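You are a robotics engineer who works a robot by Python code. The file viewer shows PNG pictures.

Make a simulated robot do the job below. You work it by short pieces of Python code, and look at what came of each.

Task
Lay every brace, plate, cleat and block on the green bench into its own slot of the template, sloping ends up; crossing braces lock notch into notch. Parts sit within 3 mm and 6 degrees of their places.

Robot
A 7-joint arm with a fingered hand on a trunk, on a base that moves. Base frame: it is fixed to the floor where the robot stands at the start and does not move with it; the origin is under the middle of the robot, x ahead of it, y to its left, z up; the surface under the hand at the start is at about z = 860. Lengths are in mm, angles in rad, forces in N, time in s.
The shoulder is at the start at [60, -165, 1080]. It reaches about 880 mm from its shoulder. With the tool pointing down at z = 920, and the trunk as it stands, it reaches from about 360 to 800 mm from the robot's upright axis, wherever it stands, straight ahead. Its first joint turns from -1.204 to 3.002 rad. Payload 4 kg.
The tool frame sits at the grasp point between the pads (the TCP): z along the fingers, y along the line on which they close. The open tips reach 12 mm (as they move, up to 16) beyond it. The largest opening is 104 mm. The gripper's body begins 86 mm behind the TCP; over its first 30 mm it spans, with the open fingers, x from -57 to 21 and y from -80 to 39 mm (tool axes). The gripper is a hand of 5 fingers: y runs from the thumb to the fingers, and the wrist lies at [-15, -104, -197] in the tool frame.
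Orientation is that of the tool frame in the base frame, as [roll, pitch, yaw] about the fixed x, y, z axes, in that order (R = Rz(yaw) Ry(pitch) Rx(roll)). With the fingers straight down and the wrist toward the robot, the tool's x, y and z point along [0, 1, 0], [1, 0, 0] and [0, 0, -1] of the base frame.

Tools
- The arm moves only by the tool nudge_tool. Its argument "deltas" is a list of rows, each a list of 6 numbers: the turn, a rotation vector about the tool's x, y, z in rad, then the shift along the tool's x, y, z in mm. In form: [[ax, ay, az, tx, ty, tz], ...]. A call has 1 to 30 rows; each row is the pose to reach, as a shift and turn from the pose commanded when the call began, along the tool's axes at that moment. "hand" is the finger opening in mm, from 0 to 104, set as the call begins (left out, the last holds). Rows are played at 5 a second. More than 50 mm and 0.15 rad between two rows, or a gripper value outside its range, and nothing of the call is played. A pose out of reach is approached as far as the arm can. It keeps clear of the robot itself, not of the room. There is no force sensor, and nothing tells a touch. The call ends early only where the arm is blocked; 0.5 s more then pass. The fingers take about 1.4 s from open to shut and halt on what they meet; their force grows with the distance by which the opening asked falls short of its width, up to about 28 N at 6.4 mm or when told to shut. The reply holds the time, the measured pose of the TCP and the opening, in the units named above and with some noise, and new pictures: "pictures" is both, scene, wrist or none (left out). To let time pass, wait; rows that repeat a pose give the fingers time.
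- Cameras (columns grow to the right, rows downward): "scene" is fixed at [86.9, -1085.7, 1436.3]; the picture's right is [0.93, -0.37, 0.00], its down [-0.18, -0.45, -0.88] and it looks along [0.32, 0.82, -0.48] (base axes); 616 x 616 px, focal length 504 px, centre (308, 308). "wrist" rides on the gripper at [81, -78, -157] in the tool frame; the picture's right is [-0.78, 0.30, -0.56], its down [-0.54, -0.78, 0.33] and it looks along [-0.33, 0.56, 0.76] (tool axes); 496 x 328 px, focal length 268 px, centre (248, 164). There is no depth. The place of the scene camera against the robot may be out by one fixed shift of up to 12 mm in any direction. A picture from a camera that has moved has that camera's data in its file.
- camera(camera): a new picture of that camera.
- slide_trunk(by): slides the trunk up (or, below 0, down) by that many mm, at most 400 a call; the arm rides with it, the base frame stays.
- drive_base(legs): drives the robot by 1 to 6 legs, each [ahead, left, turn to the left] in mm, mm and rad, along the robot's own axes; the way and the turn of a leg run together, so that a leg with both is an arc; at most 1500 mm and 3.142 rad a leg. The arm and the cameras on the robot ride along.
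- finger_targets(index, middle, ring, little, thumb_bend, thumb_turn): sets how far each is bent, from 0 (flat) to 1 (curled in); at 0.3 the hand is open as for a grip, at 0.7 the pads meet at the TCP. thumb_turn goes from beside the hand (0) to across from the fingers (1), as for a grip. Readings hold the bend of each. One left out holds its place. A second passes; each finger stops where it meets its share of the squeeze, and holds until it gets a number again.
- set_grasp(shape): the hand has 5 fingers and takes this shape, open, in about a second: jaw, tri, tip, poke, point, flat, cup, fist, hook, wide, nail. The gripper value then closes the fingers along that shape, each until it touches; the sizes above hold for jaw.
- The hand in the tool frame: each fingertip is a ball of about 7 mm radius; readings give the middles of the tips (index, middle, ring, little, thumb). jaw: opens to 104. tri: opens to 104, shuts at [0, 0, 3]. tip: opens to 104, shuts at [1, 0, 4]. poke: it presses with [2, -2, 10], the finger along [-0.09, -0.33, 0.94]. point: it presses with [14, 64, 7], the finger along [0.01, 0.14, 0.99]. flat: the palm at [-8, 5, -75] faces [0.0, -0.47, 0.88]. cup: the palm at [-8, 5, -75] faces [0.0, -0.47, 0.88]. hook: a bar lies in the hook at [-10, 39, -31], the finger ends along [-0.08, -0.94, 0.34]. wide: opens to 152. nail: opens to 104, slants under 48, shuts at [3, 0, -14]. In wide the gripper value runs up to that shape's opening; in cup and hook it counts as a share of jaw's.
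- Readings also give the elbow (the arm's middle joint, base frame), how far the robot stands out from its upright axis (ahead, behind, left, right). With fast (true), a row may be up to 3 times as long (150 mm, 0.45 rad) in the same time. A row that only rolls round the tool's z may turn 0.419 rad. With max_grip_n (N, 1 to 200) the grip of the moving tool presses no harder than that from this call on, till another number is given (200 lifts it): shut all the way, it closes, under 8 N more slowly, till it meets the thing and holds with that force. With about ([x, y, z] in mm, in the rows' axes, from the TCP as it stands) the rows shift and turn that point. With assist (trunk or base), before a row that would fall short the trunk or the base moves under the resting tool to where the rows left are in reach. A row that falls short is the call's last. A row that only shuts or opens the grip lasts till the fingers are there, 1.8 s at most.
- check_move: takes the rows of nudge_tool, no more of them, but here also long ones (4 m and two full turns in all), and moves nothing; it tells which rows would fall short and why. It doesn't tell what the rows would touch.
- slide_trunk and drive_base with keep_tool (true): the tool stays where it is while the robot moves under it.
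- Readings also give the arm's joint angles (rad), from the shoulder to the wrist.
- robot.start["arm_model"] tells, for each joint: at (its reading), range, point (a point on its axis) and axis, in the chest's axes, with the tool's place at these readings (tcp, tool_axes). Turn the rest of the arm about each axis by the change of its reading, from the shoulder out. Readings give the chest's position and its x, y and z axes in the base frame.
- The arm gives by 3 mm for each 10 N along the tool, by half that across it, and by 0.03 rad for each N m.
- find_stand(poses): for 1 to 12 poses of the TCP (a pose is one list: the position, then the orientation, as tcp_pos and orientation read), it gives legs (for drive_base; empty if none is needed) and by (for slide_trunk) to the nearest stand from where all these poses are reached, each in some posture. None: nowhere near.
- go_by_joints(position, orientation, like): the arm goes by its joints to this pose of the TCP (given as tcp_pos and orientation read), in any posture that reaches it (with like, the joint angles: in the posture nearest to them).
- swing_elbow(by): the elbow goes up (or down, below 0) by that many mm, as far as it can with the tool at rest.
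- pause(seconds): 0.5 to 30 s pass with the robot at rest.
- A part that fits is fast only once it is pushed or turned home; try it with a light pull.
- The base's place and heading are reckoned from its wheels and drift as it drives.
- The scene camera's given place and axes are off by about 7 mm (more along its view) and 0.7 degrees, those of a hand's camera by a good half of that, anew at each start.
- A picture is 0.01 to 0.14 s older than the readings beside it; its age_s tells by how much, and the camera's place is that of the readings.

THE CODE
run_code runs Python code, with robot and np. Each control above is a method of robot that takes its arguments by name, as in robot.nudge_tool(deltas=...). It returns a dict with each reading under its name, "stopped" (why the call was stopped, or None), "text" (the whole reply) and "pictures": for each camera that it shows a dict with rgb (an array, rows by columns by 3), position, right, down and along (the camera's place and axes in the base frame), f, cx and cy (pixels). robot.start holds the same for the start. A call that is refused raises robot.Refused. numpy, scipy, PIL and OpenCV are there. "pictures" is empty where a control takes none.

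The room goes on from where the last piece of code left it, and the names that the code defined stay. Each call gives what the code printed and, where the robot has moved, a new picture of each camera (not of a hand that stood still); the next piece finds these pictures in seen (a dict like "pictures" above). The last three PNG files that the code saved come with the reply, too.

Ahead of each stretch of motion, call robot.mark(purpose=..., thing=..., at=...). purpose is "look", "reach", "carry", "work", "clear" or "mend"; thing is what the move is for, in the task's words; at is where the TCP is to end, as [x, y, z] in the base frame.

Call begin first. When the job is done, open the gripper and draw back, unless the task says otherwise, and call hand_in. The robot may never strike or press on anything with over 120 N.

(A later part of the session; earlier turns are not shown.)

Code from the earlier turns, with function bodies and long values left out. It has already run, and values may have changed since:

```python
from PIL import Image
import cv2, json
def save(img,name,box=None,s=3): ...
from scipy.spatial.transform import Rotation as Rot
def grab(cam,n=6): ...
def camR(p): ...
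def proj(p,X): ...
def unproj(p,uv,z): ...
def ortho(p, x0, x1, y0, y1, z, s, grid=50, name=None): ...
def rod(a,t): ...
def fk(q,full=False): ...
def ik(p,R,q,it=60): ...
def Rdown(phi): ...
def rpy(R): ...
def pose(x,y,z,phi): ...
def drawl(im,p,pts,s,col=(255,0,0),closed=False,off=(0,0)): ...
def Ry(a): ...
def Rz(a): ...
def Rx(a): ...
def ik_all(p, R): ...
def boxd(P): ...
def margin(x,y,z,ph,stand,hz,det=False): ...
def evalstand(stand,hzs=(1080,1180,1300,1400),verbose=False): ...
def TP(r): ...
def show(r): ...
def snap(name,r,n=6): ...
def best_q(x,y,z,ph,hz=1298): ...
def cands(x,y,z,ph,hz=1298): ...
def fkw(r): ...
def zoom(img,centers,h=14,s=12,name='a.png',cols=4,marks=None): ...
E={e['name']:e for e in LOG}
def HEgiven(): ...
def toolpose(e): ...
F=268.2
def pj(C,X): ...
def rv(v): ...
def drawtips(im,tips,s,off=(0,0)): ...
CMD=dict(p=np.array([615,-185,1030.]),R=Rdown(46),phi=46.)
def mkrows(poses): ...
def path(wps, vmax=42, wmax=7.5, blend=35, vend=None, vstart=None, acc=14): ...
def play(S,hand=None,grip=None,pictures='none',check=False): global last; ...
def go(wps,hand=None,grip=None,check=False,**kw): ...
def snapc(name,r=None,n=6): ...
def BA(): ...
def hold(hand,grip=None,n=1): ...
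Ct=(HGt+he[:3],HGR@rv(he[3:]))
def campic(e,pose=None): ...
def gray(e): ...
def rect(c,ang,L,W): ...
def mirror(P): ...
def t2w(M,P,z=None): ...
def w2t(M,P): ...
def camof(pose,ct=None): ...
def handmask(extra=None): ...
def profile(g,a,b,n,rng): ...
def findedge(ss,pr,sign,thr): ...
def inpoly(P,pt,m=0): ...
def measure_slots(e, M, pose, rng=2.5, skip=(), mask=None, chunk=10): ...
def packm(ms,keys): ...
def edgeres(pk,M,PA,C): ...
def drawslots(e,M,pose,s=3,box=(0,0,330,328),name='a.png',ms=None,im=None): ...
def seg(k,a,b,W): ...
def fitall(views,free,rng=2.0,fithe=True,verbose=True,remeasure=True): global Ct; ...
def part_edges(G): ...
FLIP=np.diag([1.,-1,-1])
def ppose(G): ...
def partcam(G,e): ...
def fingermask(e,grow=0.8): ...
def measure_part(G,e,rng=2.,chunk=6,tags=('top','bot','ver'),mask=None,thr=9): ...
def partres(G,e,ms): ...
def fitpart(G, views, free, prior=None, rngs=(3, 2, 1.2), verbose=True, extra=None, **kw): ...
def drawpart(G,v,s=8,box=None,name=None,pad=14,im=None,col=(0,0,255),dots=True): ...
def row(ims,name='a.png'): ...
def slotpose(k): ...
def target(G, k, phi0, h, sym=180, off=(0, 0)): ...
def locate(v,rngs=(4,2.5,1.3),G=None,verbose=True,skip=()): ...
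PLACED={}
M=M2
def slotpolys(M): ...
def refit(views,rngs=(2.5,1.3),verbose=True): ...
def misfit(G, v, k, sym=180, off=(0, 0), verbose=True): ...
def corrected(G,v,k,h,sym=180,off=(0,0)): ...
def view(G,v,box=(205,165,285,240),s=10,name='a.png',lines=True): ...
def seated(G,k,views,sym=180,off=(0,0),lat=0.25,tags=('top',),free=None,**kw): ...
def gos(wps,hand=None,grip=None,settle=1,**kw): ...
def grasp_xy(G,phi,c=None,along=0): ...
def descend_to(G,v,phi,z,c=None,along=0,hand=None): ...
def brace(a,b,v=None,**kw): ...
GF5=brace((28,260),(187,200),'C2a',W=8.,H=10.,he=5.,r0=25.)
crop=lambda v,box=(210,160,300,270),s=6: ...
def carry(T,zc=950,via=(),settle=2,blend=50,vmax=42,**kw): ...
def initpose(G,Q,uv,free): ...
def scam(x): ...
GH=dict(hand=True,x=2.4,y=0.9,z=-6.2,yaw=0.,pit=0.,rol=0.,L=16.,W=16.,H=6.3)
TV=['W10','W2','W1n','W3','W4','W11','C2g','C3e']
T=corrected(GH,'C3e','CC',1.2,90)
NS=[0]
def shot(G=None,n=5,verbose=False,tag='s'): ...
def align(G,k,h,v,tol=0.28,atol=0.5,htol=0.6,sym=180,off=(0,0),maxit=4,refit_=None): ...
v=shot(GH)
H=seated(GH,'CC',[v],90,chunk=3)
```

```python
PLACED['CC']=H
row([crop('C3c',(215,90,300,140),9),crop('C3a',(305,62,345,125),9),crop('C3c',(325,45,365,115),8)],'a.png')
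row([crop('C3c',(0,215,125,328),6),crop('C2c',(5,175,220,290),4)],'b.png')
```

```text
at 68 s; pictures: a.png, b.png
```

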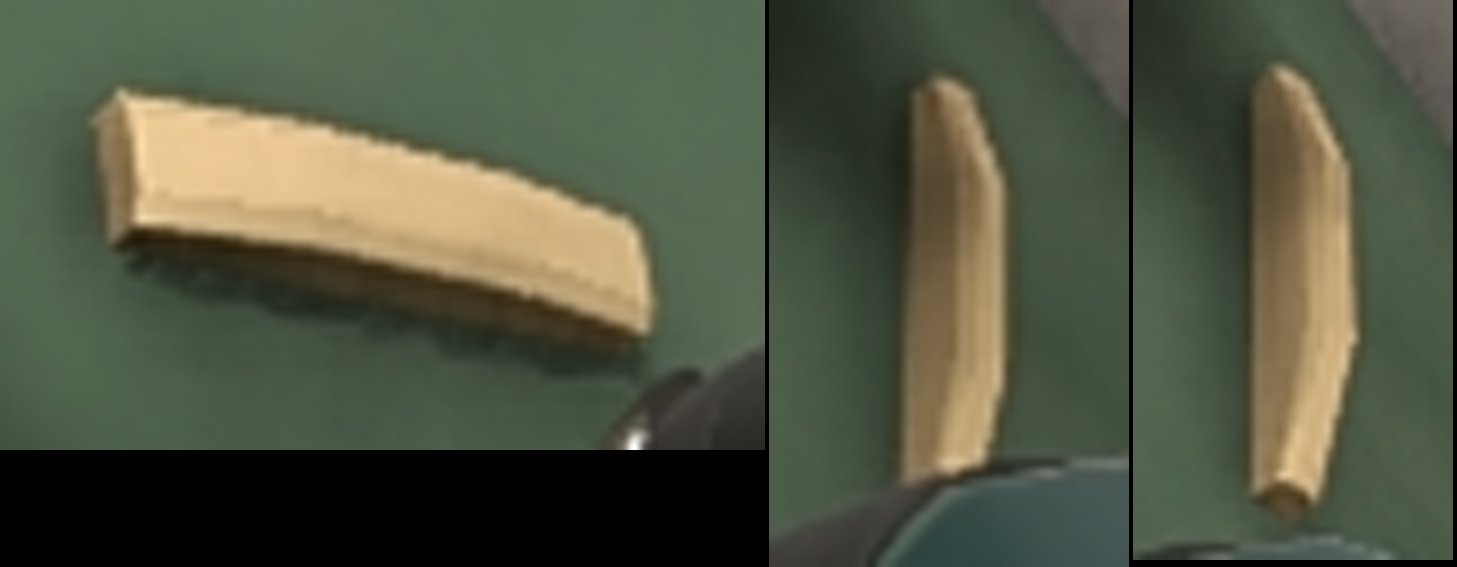

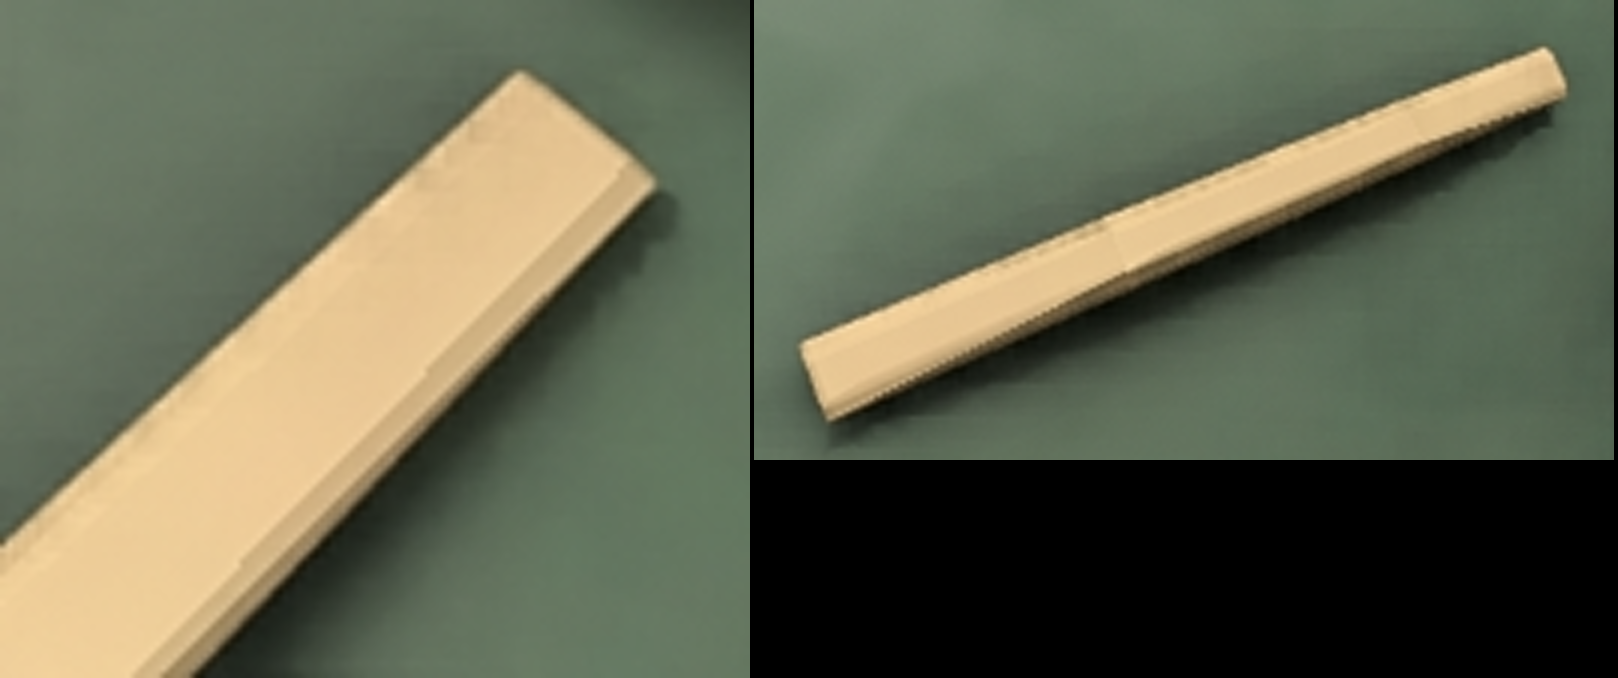

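```python
src=r'''
_part_edges_box=globals().get('_part_edges_box',part_edges)
XS=dict(s1=0.66,s2=0.9,a2=0.85,a3=0.55)
def part_edges(G):
    if 'he' not in G: return _part_edges_box(G)
    L,W,H,he=G['L'],G['W'],G['H'],G['he']; s1,s2,a2,a3=[G.get(k,XS[k]) for k in('s1','s2','a2','a3')]
    xs=[-L/2,-L/2+G['r0'],L/2-G.get('r1',G['r0']),L/2]; hs=[he,H,H,he]
    cs=np.array([(1,0),(1,s1),(a2,s2),(a3,1),(-a3,1),(-a2,s2),(-1,s1),(-1,0)])
    Vx=np.array([np.c_[np.full(8,x),cs[:,0]*W/2,cs[:,1]*h] for x,h in zip(xs,hs)])
    a=Vx[1:]-np.roll(Vx,-1,1)[:-1]; b=np.roll(Vx,-1,1)[1:]-Vx[:-1]; N=np.cross(b,a); N/=np.linalg.norm(N,axis=2,keepdims=True)
    N*=np.sign(N[0,3,2]); out=[]; ex=np.array([1.,0,0])
    for i in range(3):
        for j in range(8):
            if j==0: out.append((Vx[i,j],Vx[i+1,j],N[i,0],N[i,7],'bot'))
            elif j==7: out.append((Vx[i,j],Vx[i+1,j],N[i,6],N[i,7],'bot'))
            else: out.append((Vx[i,j],Vx[i+1,j],N[i,j-1],N[i,j],'sil'))
    for i,k,s in ((0,0,-1),(3,2,1)):
        for j in range(8): out.append((Vx[i,j],Vx[i,(j+1)%8],s*ex,N[k,j],'bot' if j==7 else ('top' if j==3 else ('ver' if j in(0,6) else 'sil'))))
    return out
def measure_part(G,e,rng=2.,chunk=6,tags=('top','bot','ver','sil'),mask=None,thr=9):
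    C=partcam(G,e); g=gray(e); mask=fingermask(e) if mask is None else mask; out=[]
    if G.get('hand') and 'he' in G or G.get('thumb',True):
        mask=mask.copy()
        if e['r']['shape']=='nail' and e['r']['opening']<48: cv2.fillPoly(mask,[np.array([[222,250],[280,255],[280,320],[240,305],[220,285]],np.int32)],0)
    if 'pmask' in e: mask=mask&e['pmask']
    ED=part_edges(G); Lg=G.get('L',1e3)
    for i,(a,b,n1,n2,tag) in enumerate(ED):
        v1,v2=(C[0]-a)@n1>0,(C[0]-a)@n2>0
        if not(v1 or v2) or tag not in tags or (tag=='sil' and v1 and v2): continue
        if tag=='ver' and v1 and v2 and 'he' in G: continue
        Lm=np.linalg.norm(b-a); dep=np.array([(a-C[0])@C[1][:,2],(b-C[0])@C[1][:,2]])
        if dep.max()<50: continue
        mm=max(dep.mean(),120)/F; nch=max(1,int(Lm/(chunk*mm))); mg=min(0.25,1.3*mm/Lm); ed=np.linspace(mg,1-mg,nch+1)
        for f0,f1 in zip(ed[:-1],ed[1:]):
            Q=a+np.array([f0,f1,(f0+f1)/2])[:,None]*(b-a)
            if ((Q-C[0])@C[1][:,2]).min()<50: continue
            if any(x0<Q[:2,0].max() and Q[:2,0].min()<x1 for x0,x1 in G.get('skipx',())): continue
            uv=pj(C,Q); t_=uv[1]-uv[0]
            if np.linalg.norm(t_)<1.3: continue
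            t_/=np.linalg.norm(t_); n=np.array([-t_[1],t_[0]])
            nf,no=(n2,n1) if v2 else (n1,n2); inw=np.cross(nf,b-a); inw*=-np.sign(inw@no); inw/=np.linalg.norm(inw)
            n*=np.sign(n@(pj(C,Q[2]+inw)-uv[2]))
            if not all(0<=q[0]<496 and 0<=q[1]<328 and mask[int(q[1]),int(q[0])] for q in (uv[0],uv[1],uv[2]+1.5*n,uv[2]-1.5*n)): continue
            w=9
            if tag in('top','bot') and v1:
                h=G['H'] if 'he' not in G else np.interp(Q[2,0],[-Lg/2,-Lg/2+G['r0'],Lg/2-G.get('r1',G['r0']),Lg/2],[G['he'],G['H'],G['H'],G['he']])*(G.get('s1',XS['s1']) if abs(n1[1])>0.5 else 1)
                w=abs((pj(C,np.r_[Q[2,:2],0])-pj(C,np.r_[Q[2,:2],h]))@n)
                if tag=='bot' and w<2.2: continue
            if tag=='sil' and abs(Q[2,1])>0.99*G['W']/2 and abs((C[0]-a)[1])<0.12*abs((C[0]-a)[2]): pass
            ss,pr=profile(g,uv[0],uv[1],n,min(rng,max(1,w*0.6))+0.5 if tag=='bot' else rng+0.5)
            sg=1 if (tag in('top','sil') and v1!=v2 and nf[2]>0.1 and not G.get('dark')) else 0
            r_=findedge(ss,pr,sg,thr)
            if r_ is None: continue
            k=int(np.argmin(abs(ss-r_[0]))); pol=np.sign(pr[min(k+2,len(pr)-1)]-pr[max(k-2,0)])
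            out.append((i,(f0+f1)/2,uv[2]+r_[0]*n,n,pol,min(1,r_[1]/35)))
    return out
def drawpart(G,v,s=8,box=None,name=None,pad=14,im=None,col=(0,0,255),dots=True):
    e=E[v]; C=partcam(G,e); ED=part_edges(G)
    if box is None:
        Q=np.concatenate([np.linspace(a,b,12) for a,b,_,_,_ in ED]); Q=Q[(Q-C[0])@C[1][:,2]>40]; uv=pj(C,Q); uv=uv[(uv[:,0]>0)&(uv[:,0]<380)&(uv[:,1]>0)&(uv[:,1]<328)]
        box=(max(0,int(uv[:,0].min())-pad),max(0,int(uv[:,1].min())-pad),min(496,int(uv[:,0].max())+pad),min(328,int(uv[:,1].max())+pad))
        s=min(s,max(2,int(800/max(box[2]-box[0],box[3]-box[1]))))
    x0,y0,x1,y1=box
    if im is None: im=cv2.resize(e['pic']['rgb'][y0:y1,x0:x1],None,fx=s,fy=s,interpolation=cv2.INTER_CUBIC)
    for a,b,n1,n2,t in ED:
        v1,v2=(C[0]-a)@n1>0,(C[0]-a)@n2>0
        if (v1 or v2) and not(t=='sil' and v1 and v2):
            W=np.linspace(a,b,20); W=W[(W-C[0])@C[1][:,2]>40]
            if len(W)>1: cv2.polylines(im,[np.round(((pj(C,W)-[x0,y0])*s-0.5)*16).astype(np.int32)],False,col,1,cv2.LINE_AA,4)
    if dots:
        for m in G.get('_ms',{}).get(v,[]): cv2.circle(im,tuple(np.round((m[2]-[x0,y0])*s).astype(int)),2,(255,0,0),-1)
    if name: Image.fromarray(im).save(name)
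    return im
'''
exec(src); open('lib4.py','w').write(src)
ZB=859.2
for v in ('C3a','C3c','C3d','C2a','C2c'): E[v]['pose']=toolpose(E[v])
OPEN=np.ones((328,496),np.uint8); cv2.fillPoly(OPEN,[np.array([[283,135],[300,112],[360,108],[496,190],[496,328],[215,328],[222,240],[250,170]],np.int32)],0)
GF6=brace((529,-717),(618,-712),W=8.,H=12.,he=5.,r0=26.); GF6['x']+=-1; GF6['y']+=-1
for v in ('C3c','C3d','C3a'):
    fitpart(GF6,[v],dict(x=5,y=5,yaw=.05,L=3,H=2,he=1,r0=4),rngs=(4,2,1.3),mask=OPEN,chunk=4,thr=6)
GF5.update(W=8.,H=12.,he=5.,z=ZB)
for v in ('W1n','C2c','C2a'): fitpart(GF5,[v],dict(x=5,y=5,yaw=.05,L=3,W=.5,H=.5,he=.3,r0=2),prior=dict(H=12,he=5,W=8),rngs=(4,2,1.3),mask=OPEN,chunk=4,thr=6)
GS2=brace((435,-590),(456,-642),W=12.,H=9.,he=5.5,r0=16.)
for v in ('C3d','C3a','C3c'): fitpart(GS2,[v],dict(x=5,y=5,yaw=.05,L=3,W=1,H=2,he=1,r0=4),rngs=(4,2,1.3),chunk=4,thr=6)
row([drawpart(GF6,'C3a',8),drawpart(GS2,'C3c',8)],'a.png'); drawpart(GF5,'C2a',name='b.png');
```

```text
n 37 med 0.02 out 0 | x 577.45(0.37) y -712.25(0.10) yaw 2.32(0.20)deg L 89.28(0.58) H 12.08(0.14) he 5.24(0.20) r0 26.01(0.88)
n 23 med 0.08 out 0 | x 575.21(1.00) y -712.02(0.15) yaw 2.44(0.38)deg L 87.76(2.22) H 11.88(0.23) he 5.12(0.49) r0 26.18(1.33)
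n 25 med 0.04 out 0 | x 575.91(0.92) y -713.53(0.14) yaw 2.26(0.32)deg L 87.90(2.13) H 11.84(0.18) he 5.09(0.50) r0 25.55(1.22)
n 1 med 0.01 out 0 | x 619.65(4.85) y -334.34(2.20) yaw 21.13(2.67)deg L 89.16(3.00) W 8.01(0.50) H 12.00(0.50) he 5.00(0.30) r0 28.33(2.00)
n 49 med 0.03 out 0 | x 619.29(0.09) y -333.15(0.07) yaw 20.81(0.04)deg L 88.94(0.23) W 7.87(0.13) H 12.45(0.42) he 4.84(0.29) r0 27.75(1.57)
n 40 med 0.04 out 0 | x 619.12(0.13) y -333.24(0.24) yaw 20.77(0.05)deg L 88.82(0.22) W 8.00(0.50) H 12.29(0.44) he 4.90(0.29) r0 27.54(1.70)
n 33 med 0.06 out 1 | x 445.57(0.31) y -614.52(0.25) yaw -66.70(0.31)deg L 52.90(0.64) W 15.31(0.39) H 8.87(0.63) he 5.84(0.76) r0 13.49(1.94)
n 35 med 0.07 out 0 | x 445.59(0.17) y -614.75(0.18) yaw -66.29(0.24)deg L 56.18(0.29) W 15.56(0.25) H 8.63(0.38) he 5.12(0.30) r0 14.51(2.24)
n 44 med 0.08 out 0 | x 446.91(0.18) y -613.23(0.18) yaw -66.30(0.24)deg L 56.46(0.32) W 15.80(0.25) H 7.92(0.30) he 4.89(0.26) r0 15.76(1.48)
at 68 s; pictures: a.png, b.png
```

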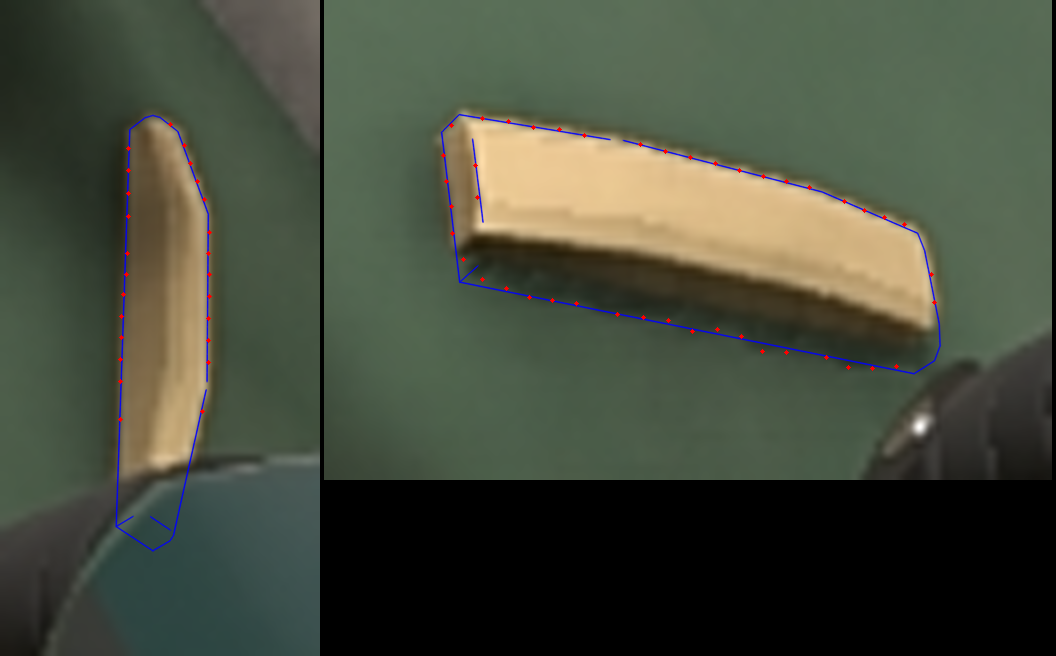

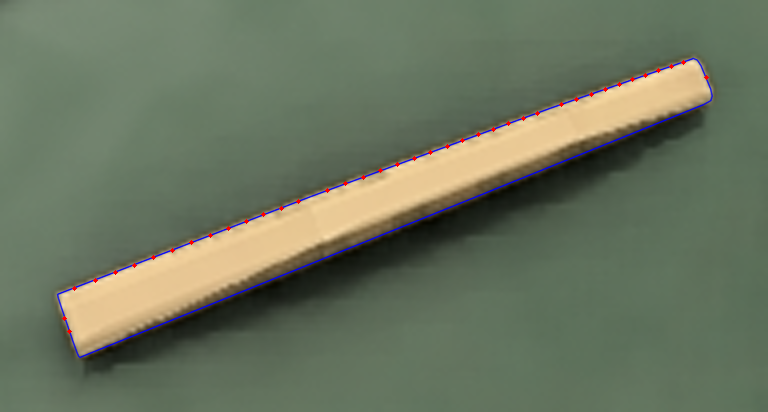

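```python
GH1=dict(hand=True,x=0.95,y=0.9,z=-6.3,yaw=0.02,pit=0.02,rol=0.,L=16.,W=16.,H=6.3)
keep=dict(PLACED); PLACED.clear()
for v in ('W11','W12','W10'): locate(v,G=GH1,verbose=False,rngs=(1.5,))
PLACED.update(keep)
TV=['W10','W2','W1n','W3','W4','W11','W12','C2g','C3e']; refit(TV,(2.2,1.3))
row([drawslots(E['W12'],M,E['W12']['pose'],10,(275,85,340,135),None,ms=E['W12']['ms']),drawslots(E['W10'],M,E['W10']['pose'],10,(135,22,205,58),None,ms=E['W10']['ms'])])
```

```text
W10 218 med 0.04 [-0.2  0.   0.3] [-0.9  0.7 -0. ] | W2 88 med 0.06 [ 0.2 -0.   0.2] [-0.1  0.1  0. ] | W1n 49 med 0.04 [-0.3 -0.1 -0.2] [-0.4  0.4  0.5] | W3 12 med 0.07 [ 0.2 -0.2 -0.3] [-0.3  0.2 -0.2] | W11 210 med 0.04 [0.6 0.1 0.3] [ 0.5 -1.6  1. ] | W12 212 med 0.04 [ 0.2 -0.8  0. ] [ 0.9 -0.7 -0.4] | C2g 150 med 0.05 [-0.1  0.7  0.3] [-0.3 -0.1 -0.1] | C3e 45 med 0.03 [-0.5 -0.1 -0.6] [-0.1  0.2 -1.2] | 
Ct [  81.6   -74.31 -152.4 ] [0.001  0.0096 0.003 ] {'zt': 884.75, 't': 4.3, 'b0': -0.22, 'b1': -0.2, 'b2': -0.38, 'b3': -0.16, 'BPu': 0.36, 'BPu0': 37.23, 'BPu1': 74.75, 'BPv0': 48.86, 'BPv1': 81.39}
  X1 u   22.92 v   19.85 a   40.98 L 390.52 W  8.98 [20  1 20  0]
  X2 u  -22.51 v   19.94 a  139.00 L 390.56 W 11.63 [56  0 33  3]
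  T1 u    6.87 v  177.66 a   28.01 L 195.41 W  7.64 [67  6 65  3]
  T2 u   -6.47 v  177.80 a  151.98 L 195.70 W 10.11 [117   5  64   1]
 FR1 u  149.10 v   85.07 a  -48.71 L  47.28 W  7.39 [3 1 3 0]
 FL1 u -148.85 v   84.77 a -131.19 L  47.26 W  7.51 [0 0 0 0]
 FR2 u  107.27 v   37.20 a  -49.13 L  62.20 W  7.32 [4 2 4 0]
 FL2 u -106.98 v   37.05 a -130.88 L  62.43 W  7.42 [0 0 0 0]
 FR3 u  115.08 v  175.20 a   11.84 L  87.50 W  8.50 [ 5  3 10  2]
 FL3 u -115.93 v  175.51 a  168.16 L  90.95 W  8.60 [46  0 27  1]
 SHR u   66.21 v -105.79 a   89.99 L  56.29 W 12.44 [13  4 11  3]
 SHL u  -66.02 v -105.92 a   89.98 L  56.42 W 12.64 [0 0 0 0]
  TR u    0.07 v -148.82 a   -0.03 L 276.56 W 13.42 [38  2 48  0]
 POP u    0.01 v -171.86 a   -0.02 L 200.66 W 19.37 [25  4 29  0]
  NB u    0.01 v -205.43 a    0.30 L  64.63 W 31.28 [0 5 3 0]
  TB u    0.28 v  246.29 a   -0.00 L  72.60 W 18.65 [36 10 62  9]
  CA u    0.29 v  102.06 a   45.00 L  16.56 W 16.49 [1 0 2 1]
  CB u    0.32 v  134.16 a   44.76 L  16.60 W 16.45 [7 8 6 5]
  CC u    0.31 v  214.18 a   44.77 L  16.52 W 16.62 [ 3 12  4  6]
at 68 s; pictures: a.png
```

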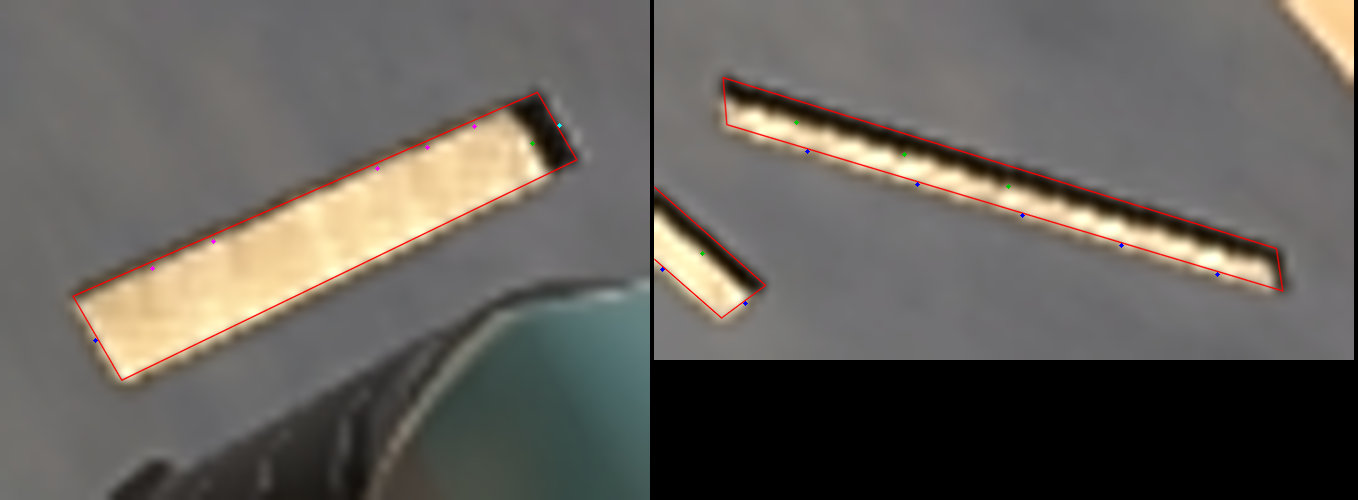

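```python
ALL=np.ones((328,496),np.uint8); ALL[:3]=0; ALL[-3:]=0; ALL[:,:3]=0
E['W0']['pose']=toolpose(E['W0'])
NB_=('top','sil','ver')
ims=[]
for v in ('W1n','W0','C2a','C2c'):
    G=dict(GF5); G.update(H=12,he=5.1,W=8,r0=26); print(v,end=' ')
    fitpart(G,[v],dict(x=5,y=5,yaw=.05,L=3),rngs=(3,2,1.3),mask=ALL,chunk=3,thr=6,tags=NB_)
    C=partcam(G,E[v])
    for sx in (-1,1):
        u=pj(C,[sx*G['L']/2,0,4]); b=(int(u[0])-12,int(u[1])-12,int(u[0])+12,int(u[1])+12); ims.append(drawpart(G,v,14,b))
Image.fromarray(np.vstack([np.hstack(ims[:4]),np.hstack(ims[4:])])).save('a.png')
GF4=brace((735,-351),(723,-412),W=7.,H=10.,he=5.,r0=18.)
fitpart(GF4,['W0'],dict(x=5,y=5,yaw=.05,L=3,H=2,he=.3),rngs=(4,3,2,1.3),mask=ALL,chunk=3,thr=6)
GS1=brace((511,-298),(567,-300),W=12.,H=8.,he=5.,r0=15.)
for v in ('W0','W1n'): fitpart(GS1,[v],dict(x=5,y=5,yaw=.05,L=3,W=1),rngs=(4,3,2,1.3),mask=ALL,chunk=3,thr=6,tags=NB_)
```

```text
W1n n 15 med 0.04 out 0 | x 619.81(2.72) y -334.23(1.05) yaw 20.93(0.65)deg L 90.00(2.30)
W0 n 14 med 0.07 out 0 | x 618.90(3.48) y -334.62(1.37) yaw 21.09(0.59)deg L 88.73(2.68)
C2a n 56 med 0.05 out 0 | x 619.16(0.05) y -333.21(0.03) yaw 20.76(0.04)deg L 88.67(0.12)
C2c n 67 med 0.06 out 0 | x 619.32(0.05) y -333.19(0.02) yaw 20.82(0.03)deg L 88.68(0.10)
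n 7 med 0.01 out 0 | x 729.00(0.98) y -381.47(2.54) yaw -100.39(1.95)deg L 62.09(2.73) H 10.35(0.91) he 4.99(0.30)
n 10 med 0.02 out 0 | x 539.34(0.30) y -298.33(0.51) yaw -3.67(0.44)deg L 56.45(0.59) W 12.01(1.00)
n 13 med 0.02 out 0 | x 539.92(0.22) y -297.94(0.51) yaw -3.61(0.37)deg L 56.05(0.42) W 12.01(1.00)
at 68 s; pictures: a.png
```

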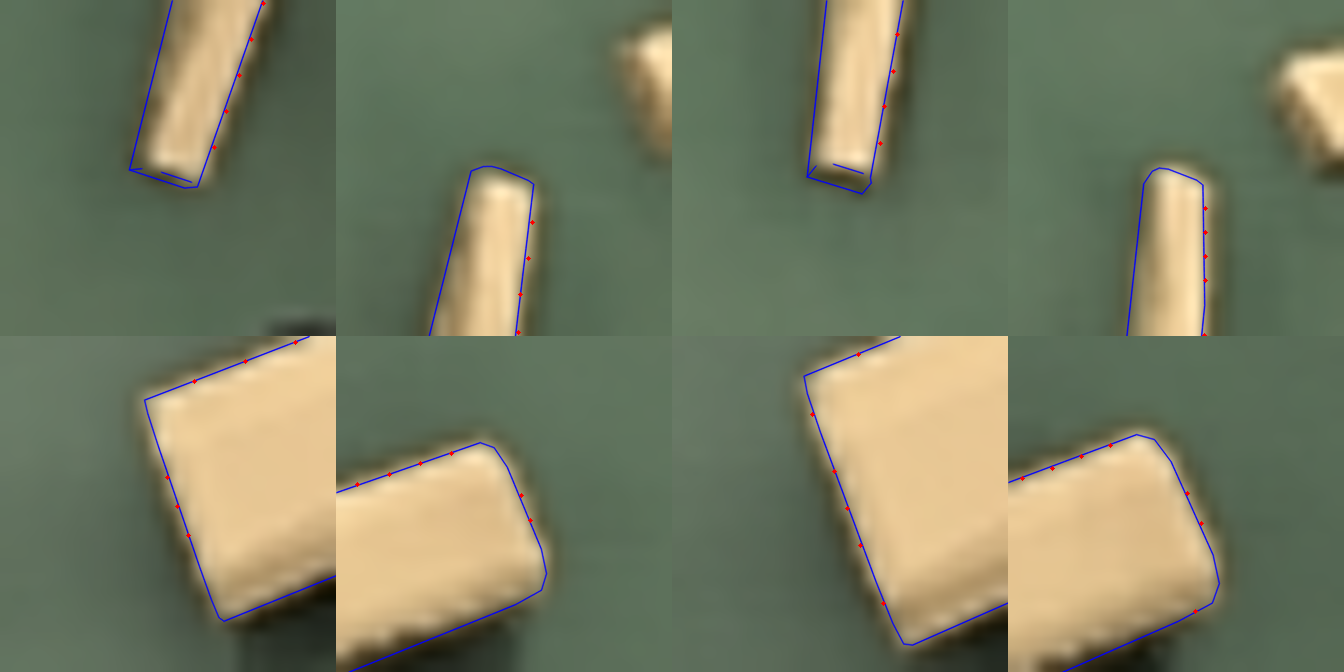

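```python
phi=np.degrees(GF4['yaw'])+90; TRIC=np.array([-2.5,0,0]); gx,gy=grasp_xy(GF4,phi,TRIC); print(gx,gy,phi)
robot.mark(purpose='reach',thing='finger brace',at=[gx,gy,872.])
p=CMD['p'].copy()
r=gos([(p[0],p[1],925,CMD['phi']),(p[0],p[1]-50,945,CMD['phi'])],settle=0,vend=25)
r=robot.set_grasp(shape='tri'); print(r['fingertips'])
r=gos([(gx,gy,945,phi),(gx,gy,900,phi)],hand=22,blend=45,vmax=48,acc=18); print(r['fingertips'])
e=snapc('F4a'); e['pose']=toolpose(e); print(e['pose'][0]-CMD['p'])
fitpart(GF4,['F4a'],dict(x=5,y=5,yaw=.1,L=1,H=1,he=.3,r0=3),rngs=(5,3,2,1.3),chunk=4,thr=6,tags=NB_); drawpart(GF4,'F4a',7,(170,150,300,270),name='a.png');
```

```text
729.4484736218875 -379.01128118489896 -10.391512997670873
t 69.3 tcp [650.3 322.7 946.1] phi 19.89 z-ax [-0.003  0.002 -1.   ] open 24.6 stopped None
  q [0.962, 0.15, -1.199, 1.435, 0.38, -1.368, 1.042] elbow [474.5, -35.6, 1113.9] chest [99.2, 72.5, 1298.4]
[[8.5, 57.2, 2.8], [-9.9, 54.9, 4.0], [-24.7, -6.8, -55.3], [-35.9, -7.9, -61.9], [0.5, -57.0, 2.4]]
t 75.1 tcp [ 729.3 -380.2  898.5] phi -10.24 z-ax [-0.004 -0.    -1.   ] open 21.5 stopped None
  q [0.593, 1.361, -0.991, 1.253, 1.196, -0.55, 0.496] elbow [330.1, -376.9, 1233.2] chest [98.2, 66.3, 1296.5]
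[[9.1, 17.1, 4.8], [-9.0, 18.0, 2.7], [-25.5, -7.0, -56.1], [-35.8, -8.3, -61.0], [0.5, -19.3, 2.9]]
[-0.43785799 -1.65495819 -1.29500061]
n 14 med 0.04 out 0 | x 726.87(0.28) y -380.86(0.52) yaw -99.72(0.47)deg L 62.10(1.00) H 9.70(0.72) he 5.05(0.29) r0 18.71(1.83)
at 75 s; pictures: scene, wrist, a.png
```

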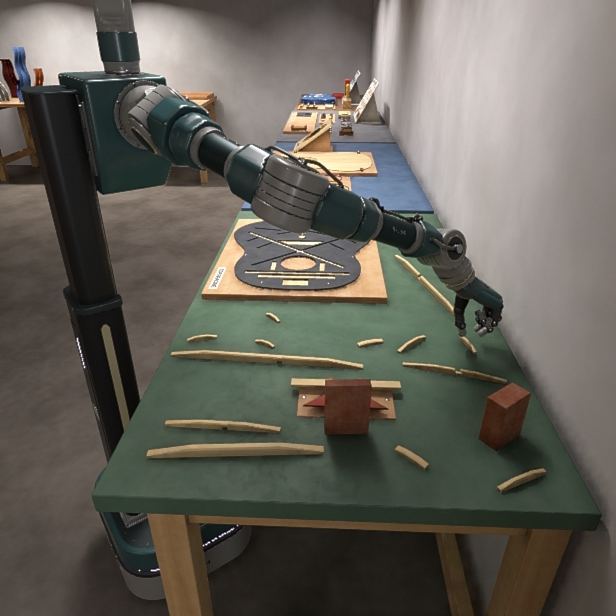

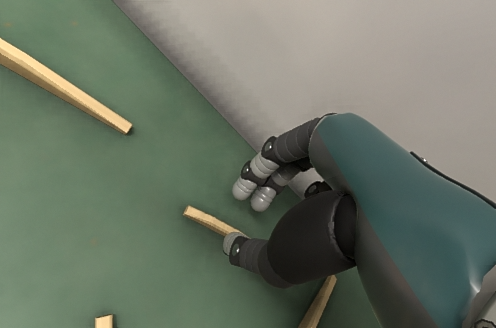

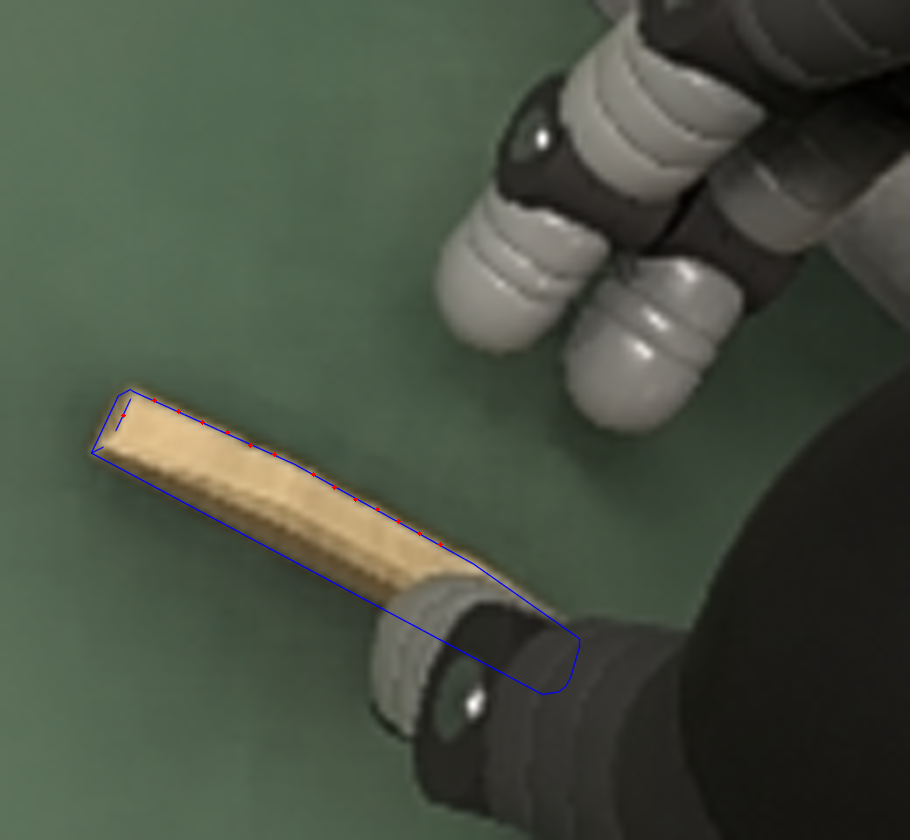

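```python
TRIC=np.array([0.,-0.2,0]); GF4.update(L=61.7,W=6.8,H=10.,z=ZB); fitpart(GF4,['F4a'],dict(x=5,y=5,yaw=.1,H=.5,r0=2),rngs=(2,1.3),chunk=4,thr=6)
phi=np.degrees(GF4['yaw'])+90
r=descend_to(GF4,'F4a',phi,872.6,c=TRIC)
e=snapc('F4b',n=3); e['pose']=toolpose(e)
r=hold(0,6,n=3)
e=snapc('F4c',n=5); e['pose']=toolpose(e)
def tohand(G,v):
    p,R=ppose(G); tp,tR=E[v]['pose']; H={a:b for a,b in G.items() if a!='_ms'}; q=tR.T@(p-tp); Rr=FLIP@tR.T@R; y,pt,rl=Rot.from_matrix(Rr).as_euler('ZYX')
    H.update(hand=True,x=q[0],y=q[1],z=q[2],yaw=y,pit=pt,rol=rl); return H
GH=tohand(GF4,'F4c'); print({k:round(float(GH[k]),3) for k in('x','y','z','yaw','pit','rol')})
fitpart(GH,['F4c'],dict(x=3,y=3,z=0.3,yaw=.05,pit=.01,rol=.05),chunk=4,thr=6)
B=(185,160,300,260); row([crop('F4b',B,5),crop('F4c',B,5),drawpart(GH,'F4c',5,B)])
```

```text
n 21 med 0.04 out 0 | x 727.09(0.12) y -380.68(0.15) yaw -99.57(0.30)deg H 9.52(0.32) r0 19.04(1.52)
t 76.1 tcp [ 728.3 -380.1  872.2] phi -9.79 z-ax [-0.005 -0.002 -1.   ] open 21.4 stopped None
  q [0.567, 1.318, -1.0, 1.194, 1.204, -0.499, 0.463] elbow [334.9, -370.9, 1217.3] chest [97.9, 66.6, 1296.6]
t 77.6 tcp [ 728.5 -380.   871.7] phi -9.79 z-ax [-0.005 -0.    -1.   ] open 4.5 stopped None
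  q [0.567, 1.316, -1.0, 1.192, 1.206, -0.499, 0.463] elbow [335.6, -374.1, 1217.6] chest [98.0, 66.4, 1296.5]
  tips [[9.2, 9.4, 3.9], [-7.9, 8.4, 4.3], [-24.9, -7.4, -58.5], [-35.6, -7.1, -64.0], [-0.1, -10.0, 3.4]] [0.69, 0.69, 0.97, 0.98, 0.68, 1.0]
{'x': -0.955, 'y': -0.336, 'z': 12.704, 'yaw': -3.137, 'pit': 0.001, 'rol': 0.004}
n 18 med 0.05 out 0 | x 0.28(0.18) y 0.51(0.25) z 12.67(0.30) yaw -180.89(0.50)deg pit 0.03(0.55)deg rol -3.31(1.58)deg
at 78 s; pictures: scene, wrist, a.png
```

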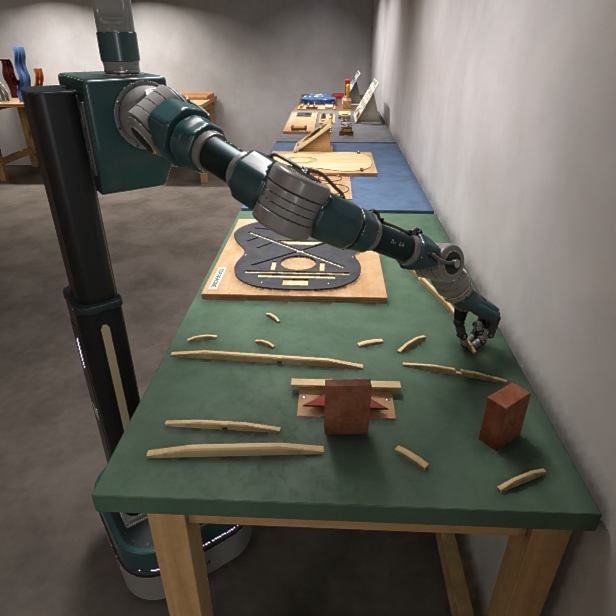

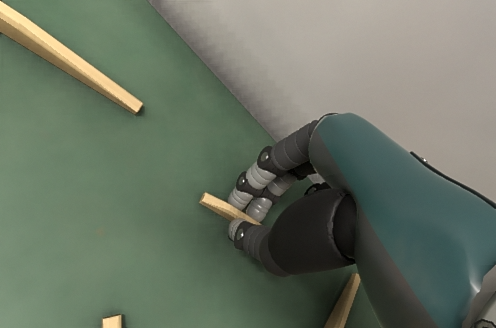

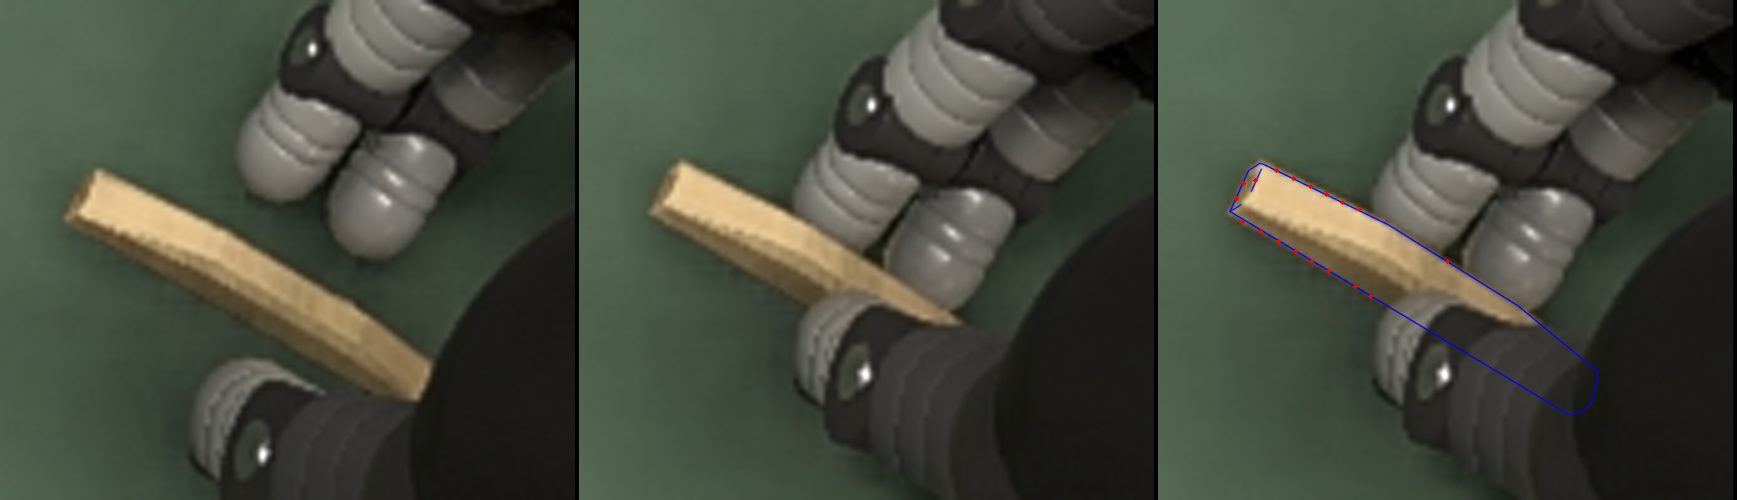

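```python
GH['rol']=0.; HF=dict(x=3,y=3,z=0.3,yaw=.05,pit=.02,rol=.02)
fitpart(GH,['F4c'],HF,chunk=4,thr=6)
T=target(GH,'FR2',17,7); print(T)
robot.mark(purpose='carry',thing='finger brace',at=list(map(float,T[:3]-[0,0,9])))
r=carry(T,945); print(r['fingertips'])
v=shot(GH,verbose=True); fitpart(GH,[v],HF,chunk=4,thr=6); misfit(GH,v,'FR2'); B=(180,170,270,245); view(GH,v,B,9)
```

```text
n 16 med 0.09 out 0 | x 0.53(0.33) y 0.68(0.22) z 12.59(0.30) yaw -180.48(0.66)deg pit 0.52(1.10)deg rol -1.24(0.97)deg
[674.1659477  172.85498243 904.34721765  17.3117537 ]
t 82.9 tcp [672.8 174.5 905.9] phi 16.91 z-ax [ 0.003 -0.001 -1.   ] open 2.6 stopped None
  q [0.822, 0.518, -1.134, 1.67, 0.401, -1.258, 1.004] elbow [450.9, -165.1, 1096.8] chest [99.2, 69.6, 1296.3]
[[8.6, 8.3, 4.1], [-8.9, 8.0, 3.6], [-25.3, -4.4, -65.7], [-36.4, -5.1, -71.0], [-0.1, -10.0, 3.4]]
s6 n 233 med 0.07 out 3 vs readings [ 0.8 -0.6 -0.5] [ 1.2 -2.1  0.7] sd [0.06 0.02 0.11] | vs cmd [-0.65  1.29  1.01] [ 0.6 -4.4 -4.7]
n 17 med 0.03 out 0 | x 0.18(0.23) y -0.03(0.23) z 12.59(0.30) yaw -179.67(0.60)deg pit 0.50(0.96)deg rol -1.37(1.06)deg
FR2 off along -1.06 across -0.89 height 8.01 turn 0.54 deg; pitch -0.46 roll -1.12 world [-1.16  0.76  8.01]
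at 83 s; pictures: scene, wrist, a.png
```

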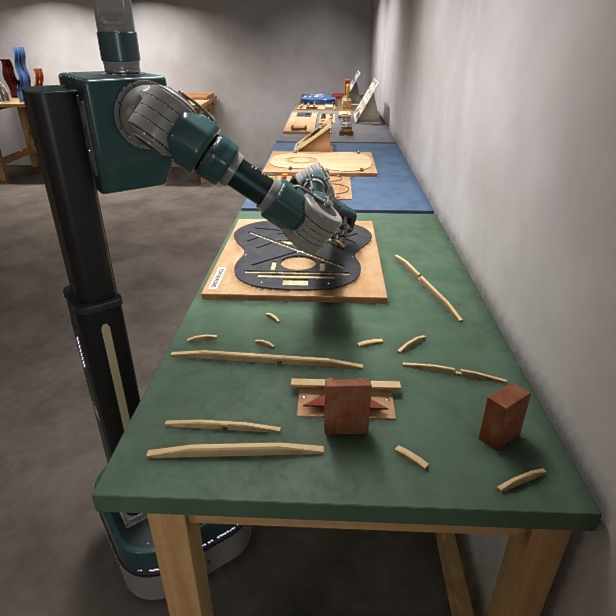

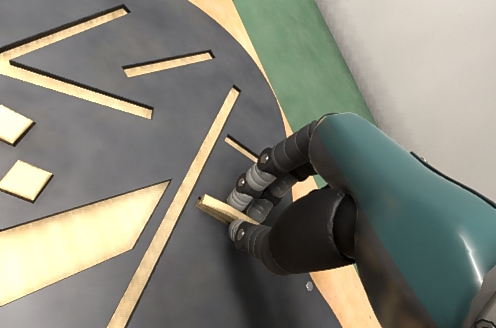

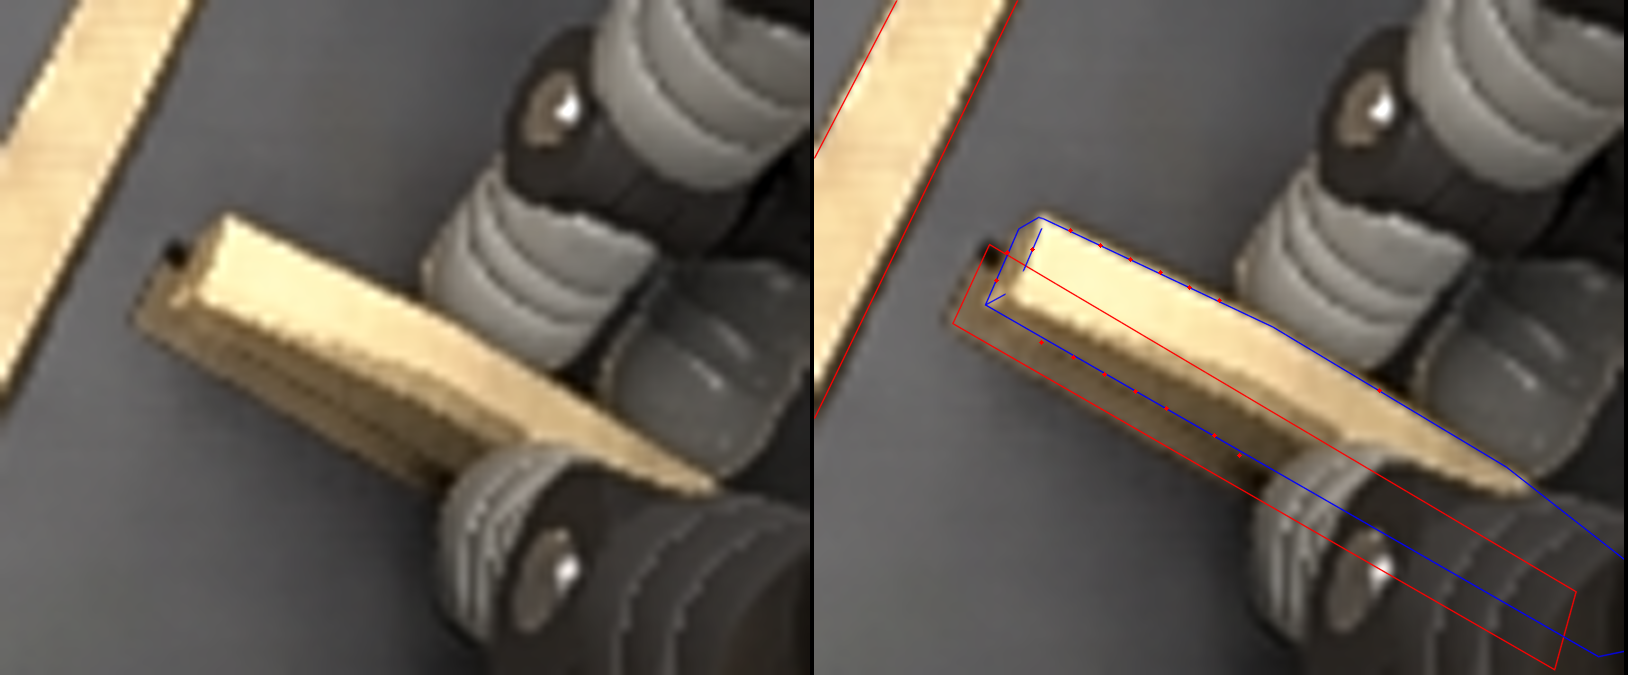

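```python
def thumbmask(e,grow=1.0):
    m=np.ones((328,496),np.uint8); m[:3]=0; m[-3:]=0; m[:,:3]=0; m[:,-3:]=0
    cv2.fillPoly(m,[np.array([[330,110],[496,190],[496,328],[268,328],[262,250],[268,228],[280,212],[300,196],[325,190]],np.int32)],0)
    t=np.array(e['r']['fingertips'][4])
    for k in np.arange(0,60,2.):
        c=t+k*np.array([0.05,-0.33,-0.94]); dep=(c-Ct[0])@Ct[1][:,2]; uv=pj(Ct,c)
        cv2.circle(m,tuple(np.round((uv-0.5)*16).astype(int)),int(16*((8.2+(1.5 if k>14 else 0))*F/dep+grow)),0,-1,8,4)
    return m
def fithand(G,views,fr=None,rngs=(2,1.3),**kw):
    return fitpart(G,views,fr or HF,rngs=rngs,chunk=4,thr=6,mask=thumbmask(E[views[-1]]),**kw)
HF=dict(x=3,y=3,z=0.2,yaw=.03,pit=.006,rol=.015)
GH.update(pit=0.,rol=0.); fithand(GH,[v],prior=dict(pit=0,rol=0,z=12.7))
im=drawpart(GH,v,9,B); mk=cv2.resize(thumbmask(E[v])[B[1]:B[3],B[0]:B[2]],None,fx=9,fy=9,interpolation=cv2.INTER_NEAREST); im[mk==0]=im[mk==0]//2+np.array([60,0,0],np.uint8); row([im],'b.png')
T=corrected(GH,v,'FR2',1.5)
r=gos([T],settle=2,vend=4,acc=5,vstart=4); v=shot(GH)
v,ok=align(GH,'FR2',1.0,v,htol=0.9,atol=0.3,maxit=3)
fithand(GH,[v],prior=dict(pit=0,rol=0,z=12.7)); misfit(GH,v,'FR2'); view(GH,v,B,9)
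```

```text
n 21 med 0.04 out 0 | x 0.05(0.12) y 0.08(0.17) z 12.70(0.20) yaw -179.99(0.33)deg pit 0.02(0.34)deg rol -0.08(0.81)deg
FR2 off along -0.93 across -0.78 height 7.91 turn 0.22 deg; pitch 0.02 roll 0.17 world [-1.02  0.67  7.91]
t 83.7 tcp [674.2 172.3 898.6] phi 17.20 z-ax [ 0.  0. -1.] open 2.6 stopped None
  q [0.813, 0.518, -1.136, 1.653, 0.396, -1.239, 1.0] elbow [451.1, -167.5, 1095.0] chest [99.1, 69.7, 1296.3]
FR2 off along 0.45 across 0.07 height 0.33 turn 0.29 deg; pitch -0.11 roll 0.08 world [ 0.19 -0.41  0.33]
FR2 off along 0.47 across -0.14 height 0.49 turn -0.22 deg; pitch -0.17 roll 0.05 world [ 0.   -0.48  0.49]
FR2 off along -0.02 across 0.53 height 1.02 turn 0.27 deg; pitch -0.18 roll -0.04 world [0.5  0.18 1.02]
FR2 off along 0.40 across 0.82 height 0.47 turn -0.23 deg; pitch -0.29 roll -0.06 world [ 0.9  -0.14  0.47]
NOT aligned
n 22 med 0.20 out 1 | x -0.81(0.15) y -0.20(0.16) z 12.64(0.20) yaw -180.95(0.36)deg pit 0.05(0.34)deg rol -1.20(0.77)deg
FR2 off along 1.26 across 0.53 height 0.52 turn -1.19 deg; pitch -0.33 roll -1.18 world [ 0.87 -1.05  0.52]
at 86 s; pictures: scene, wrist, b.png, a.png
```

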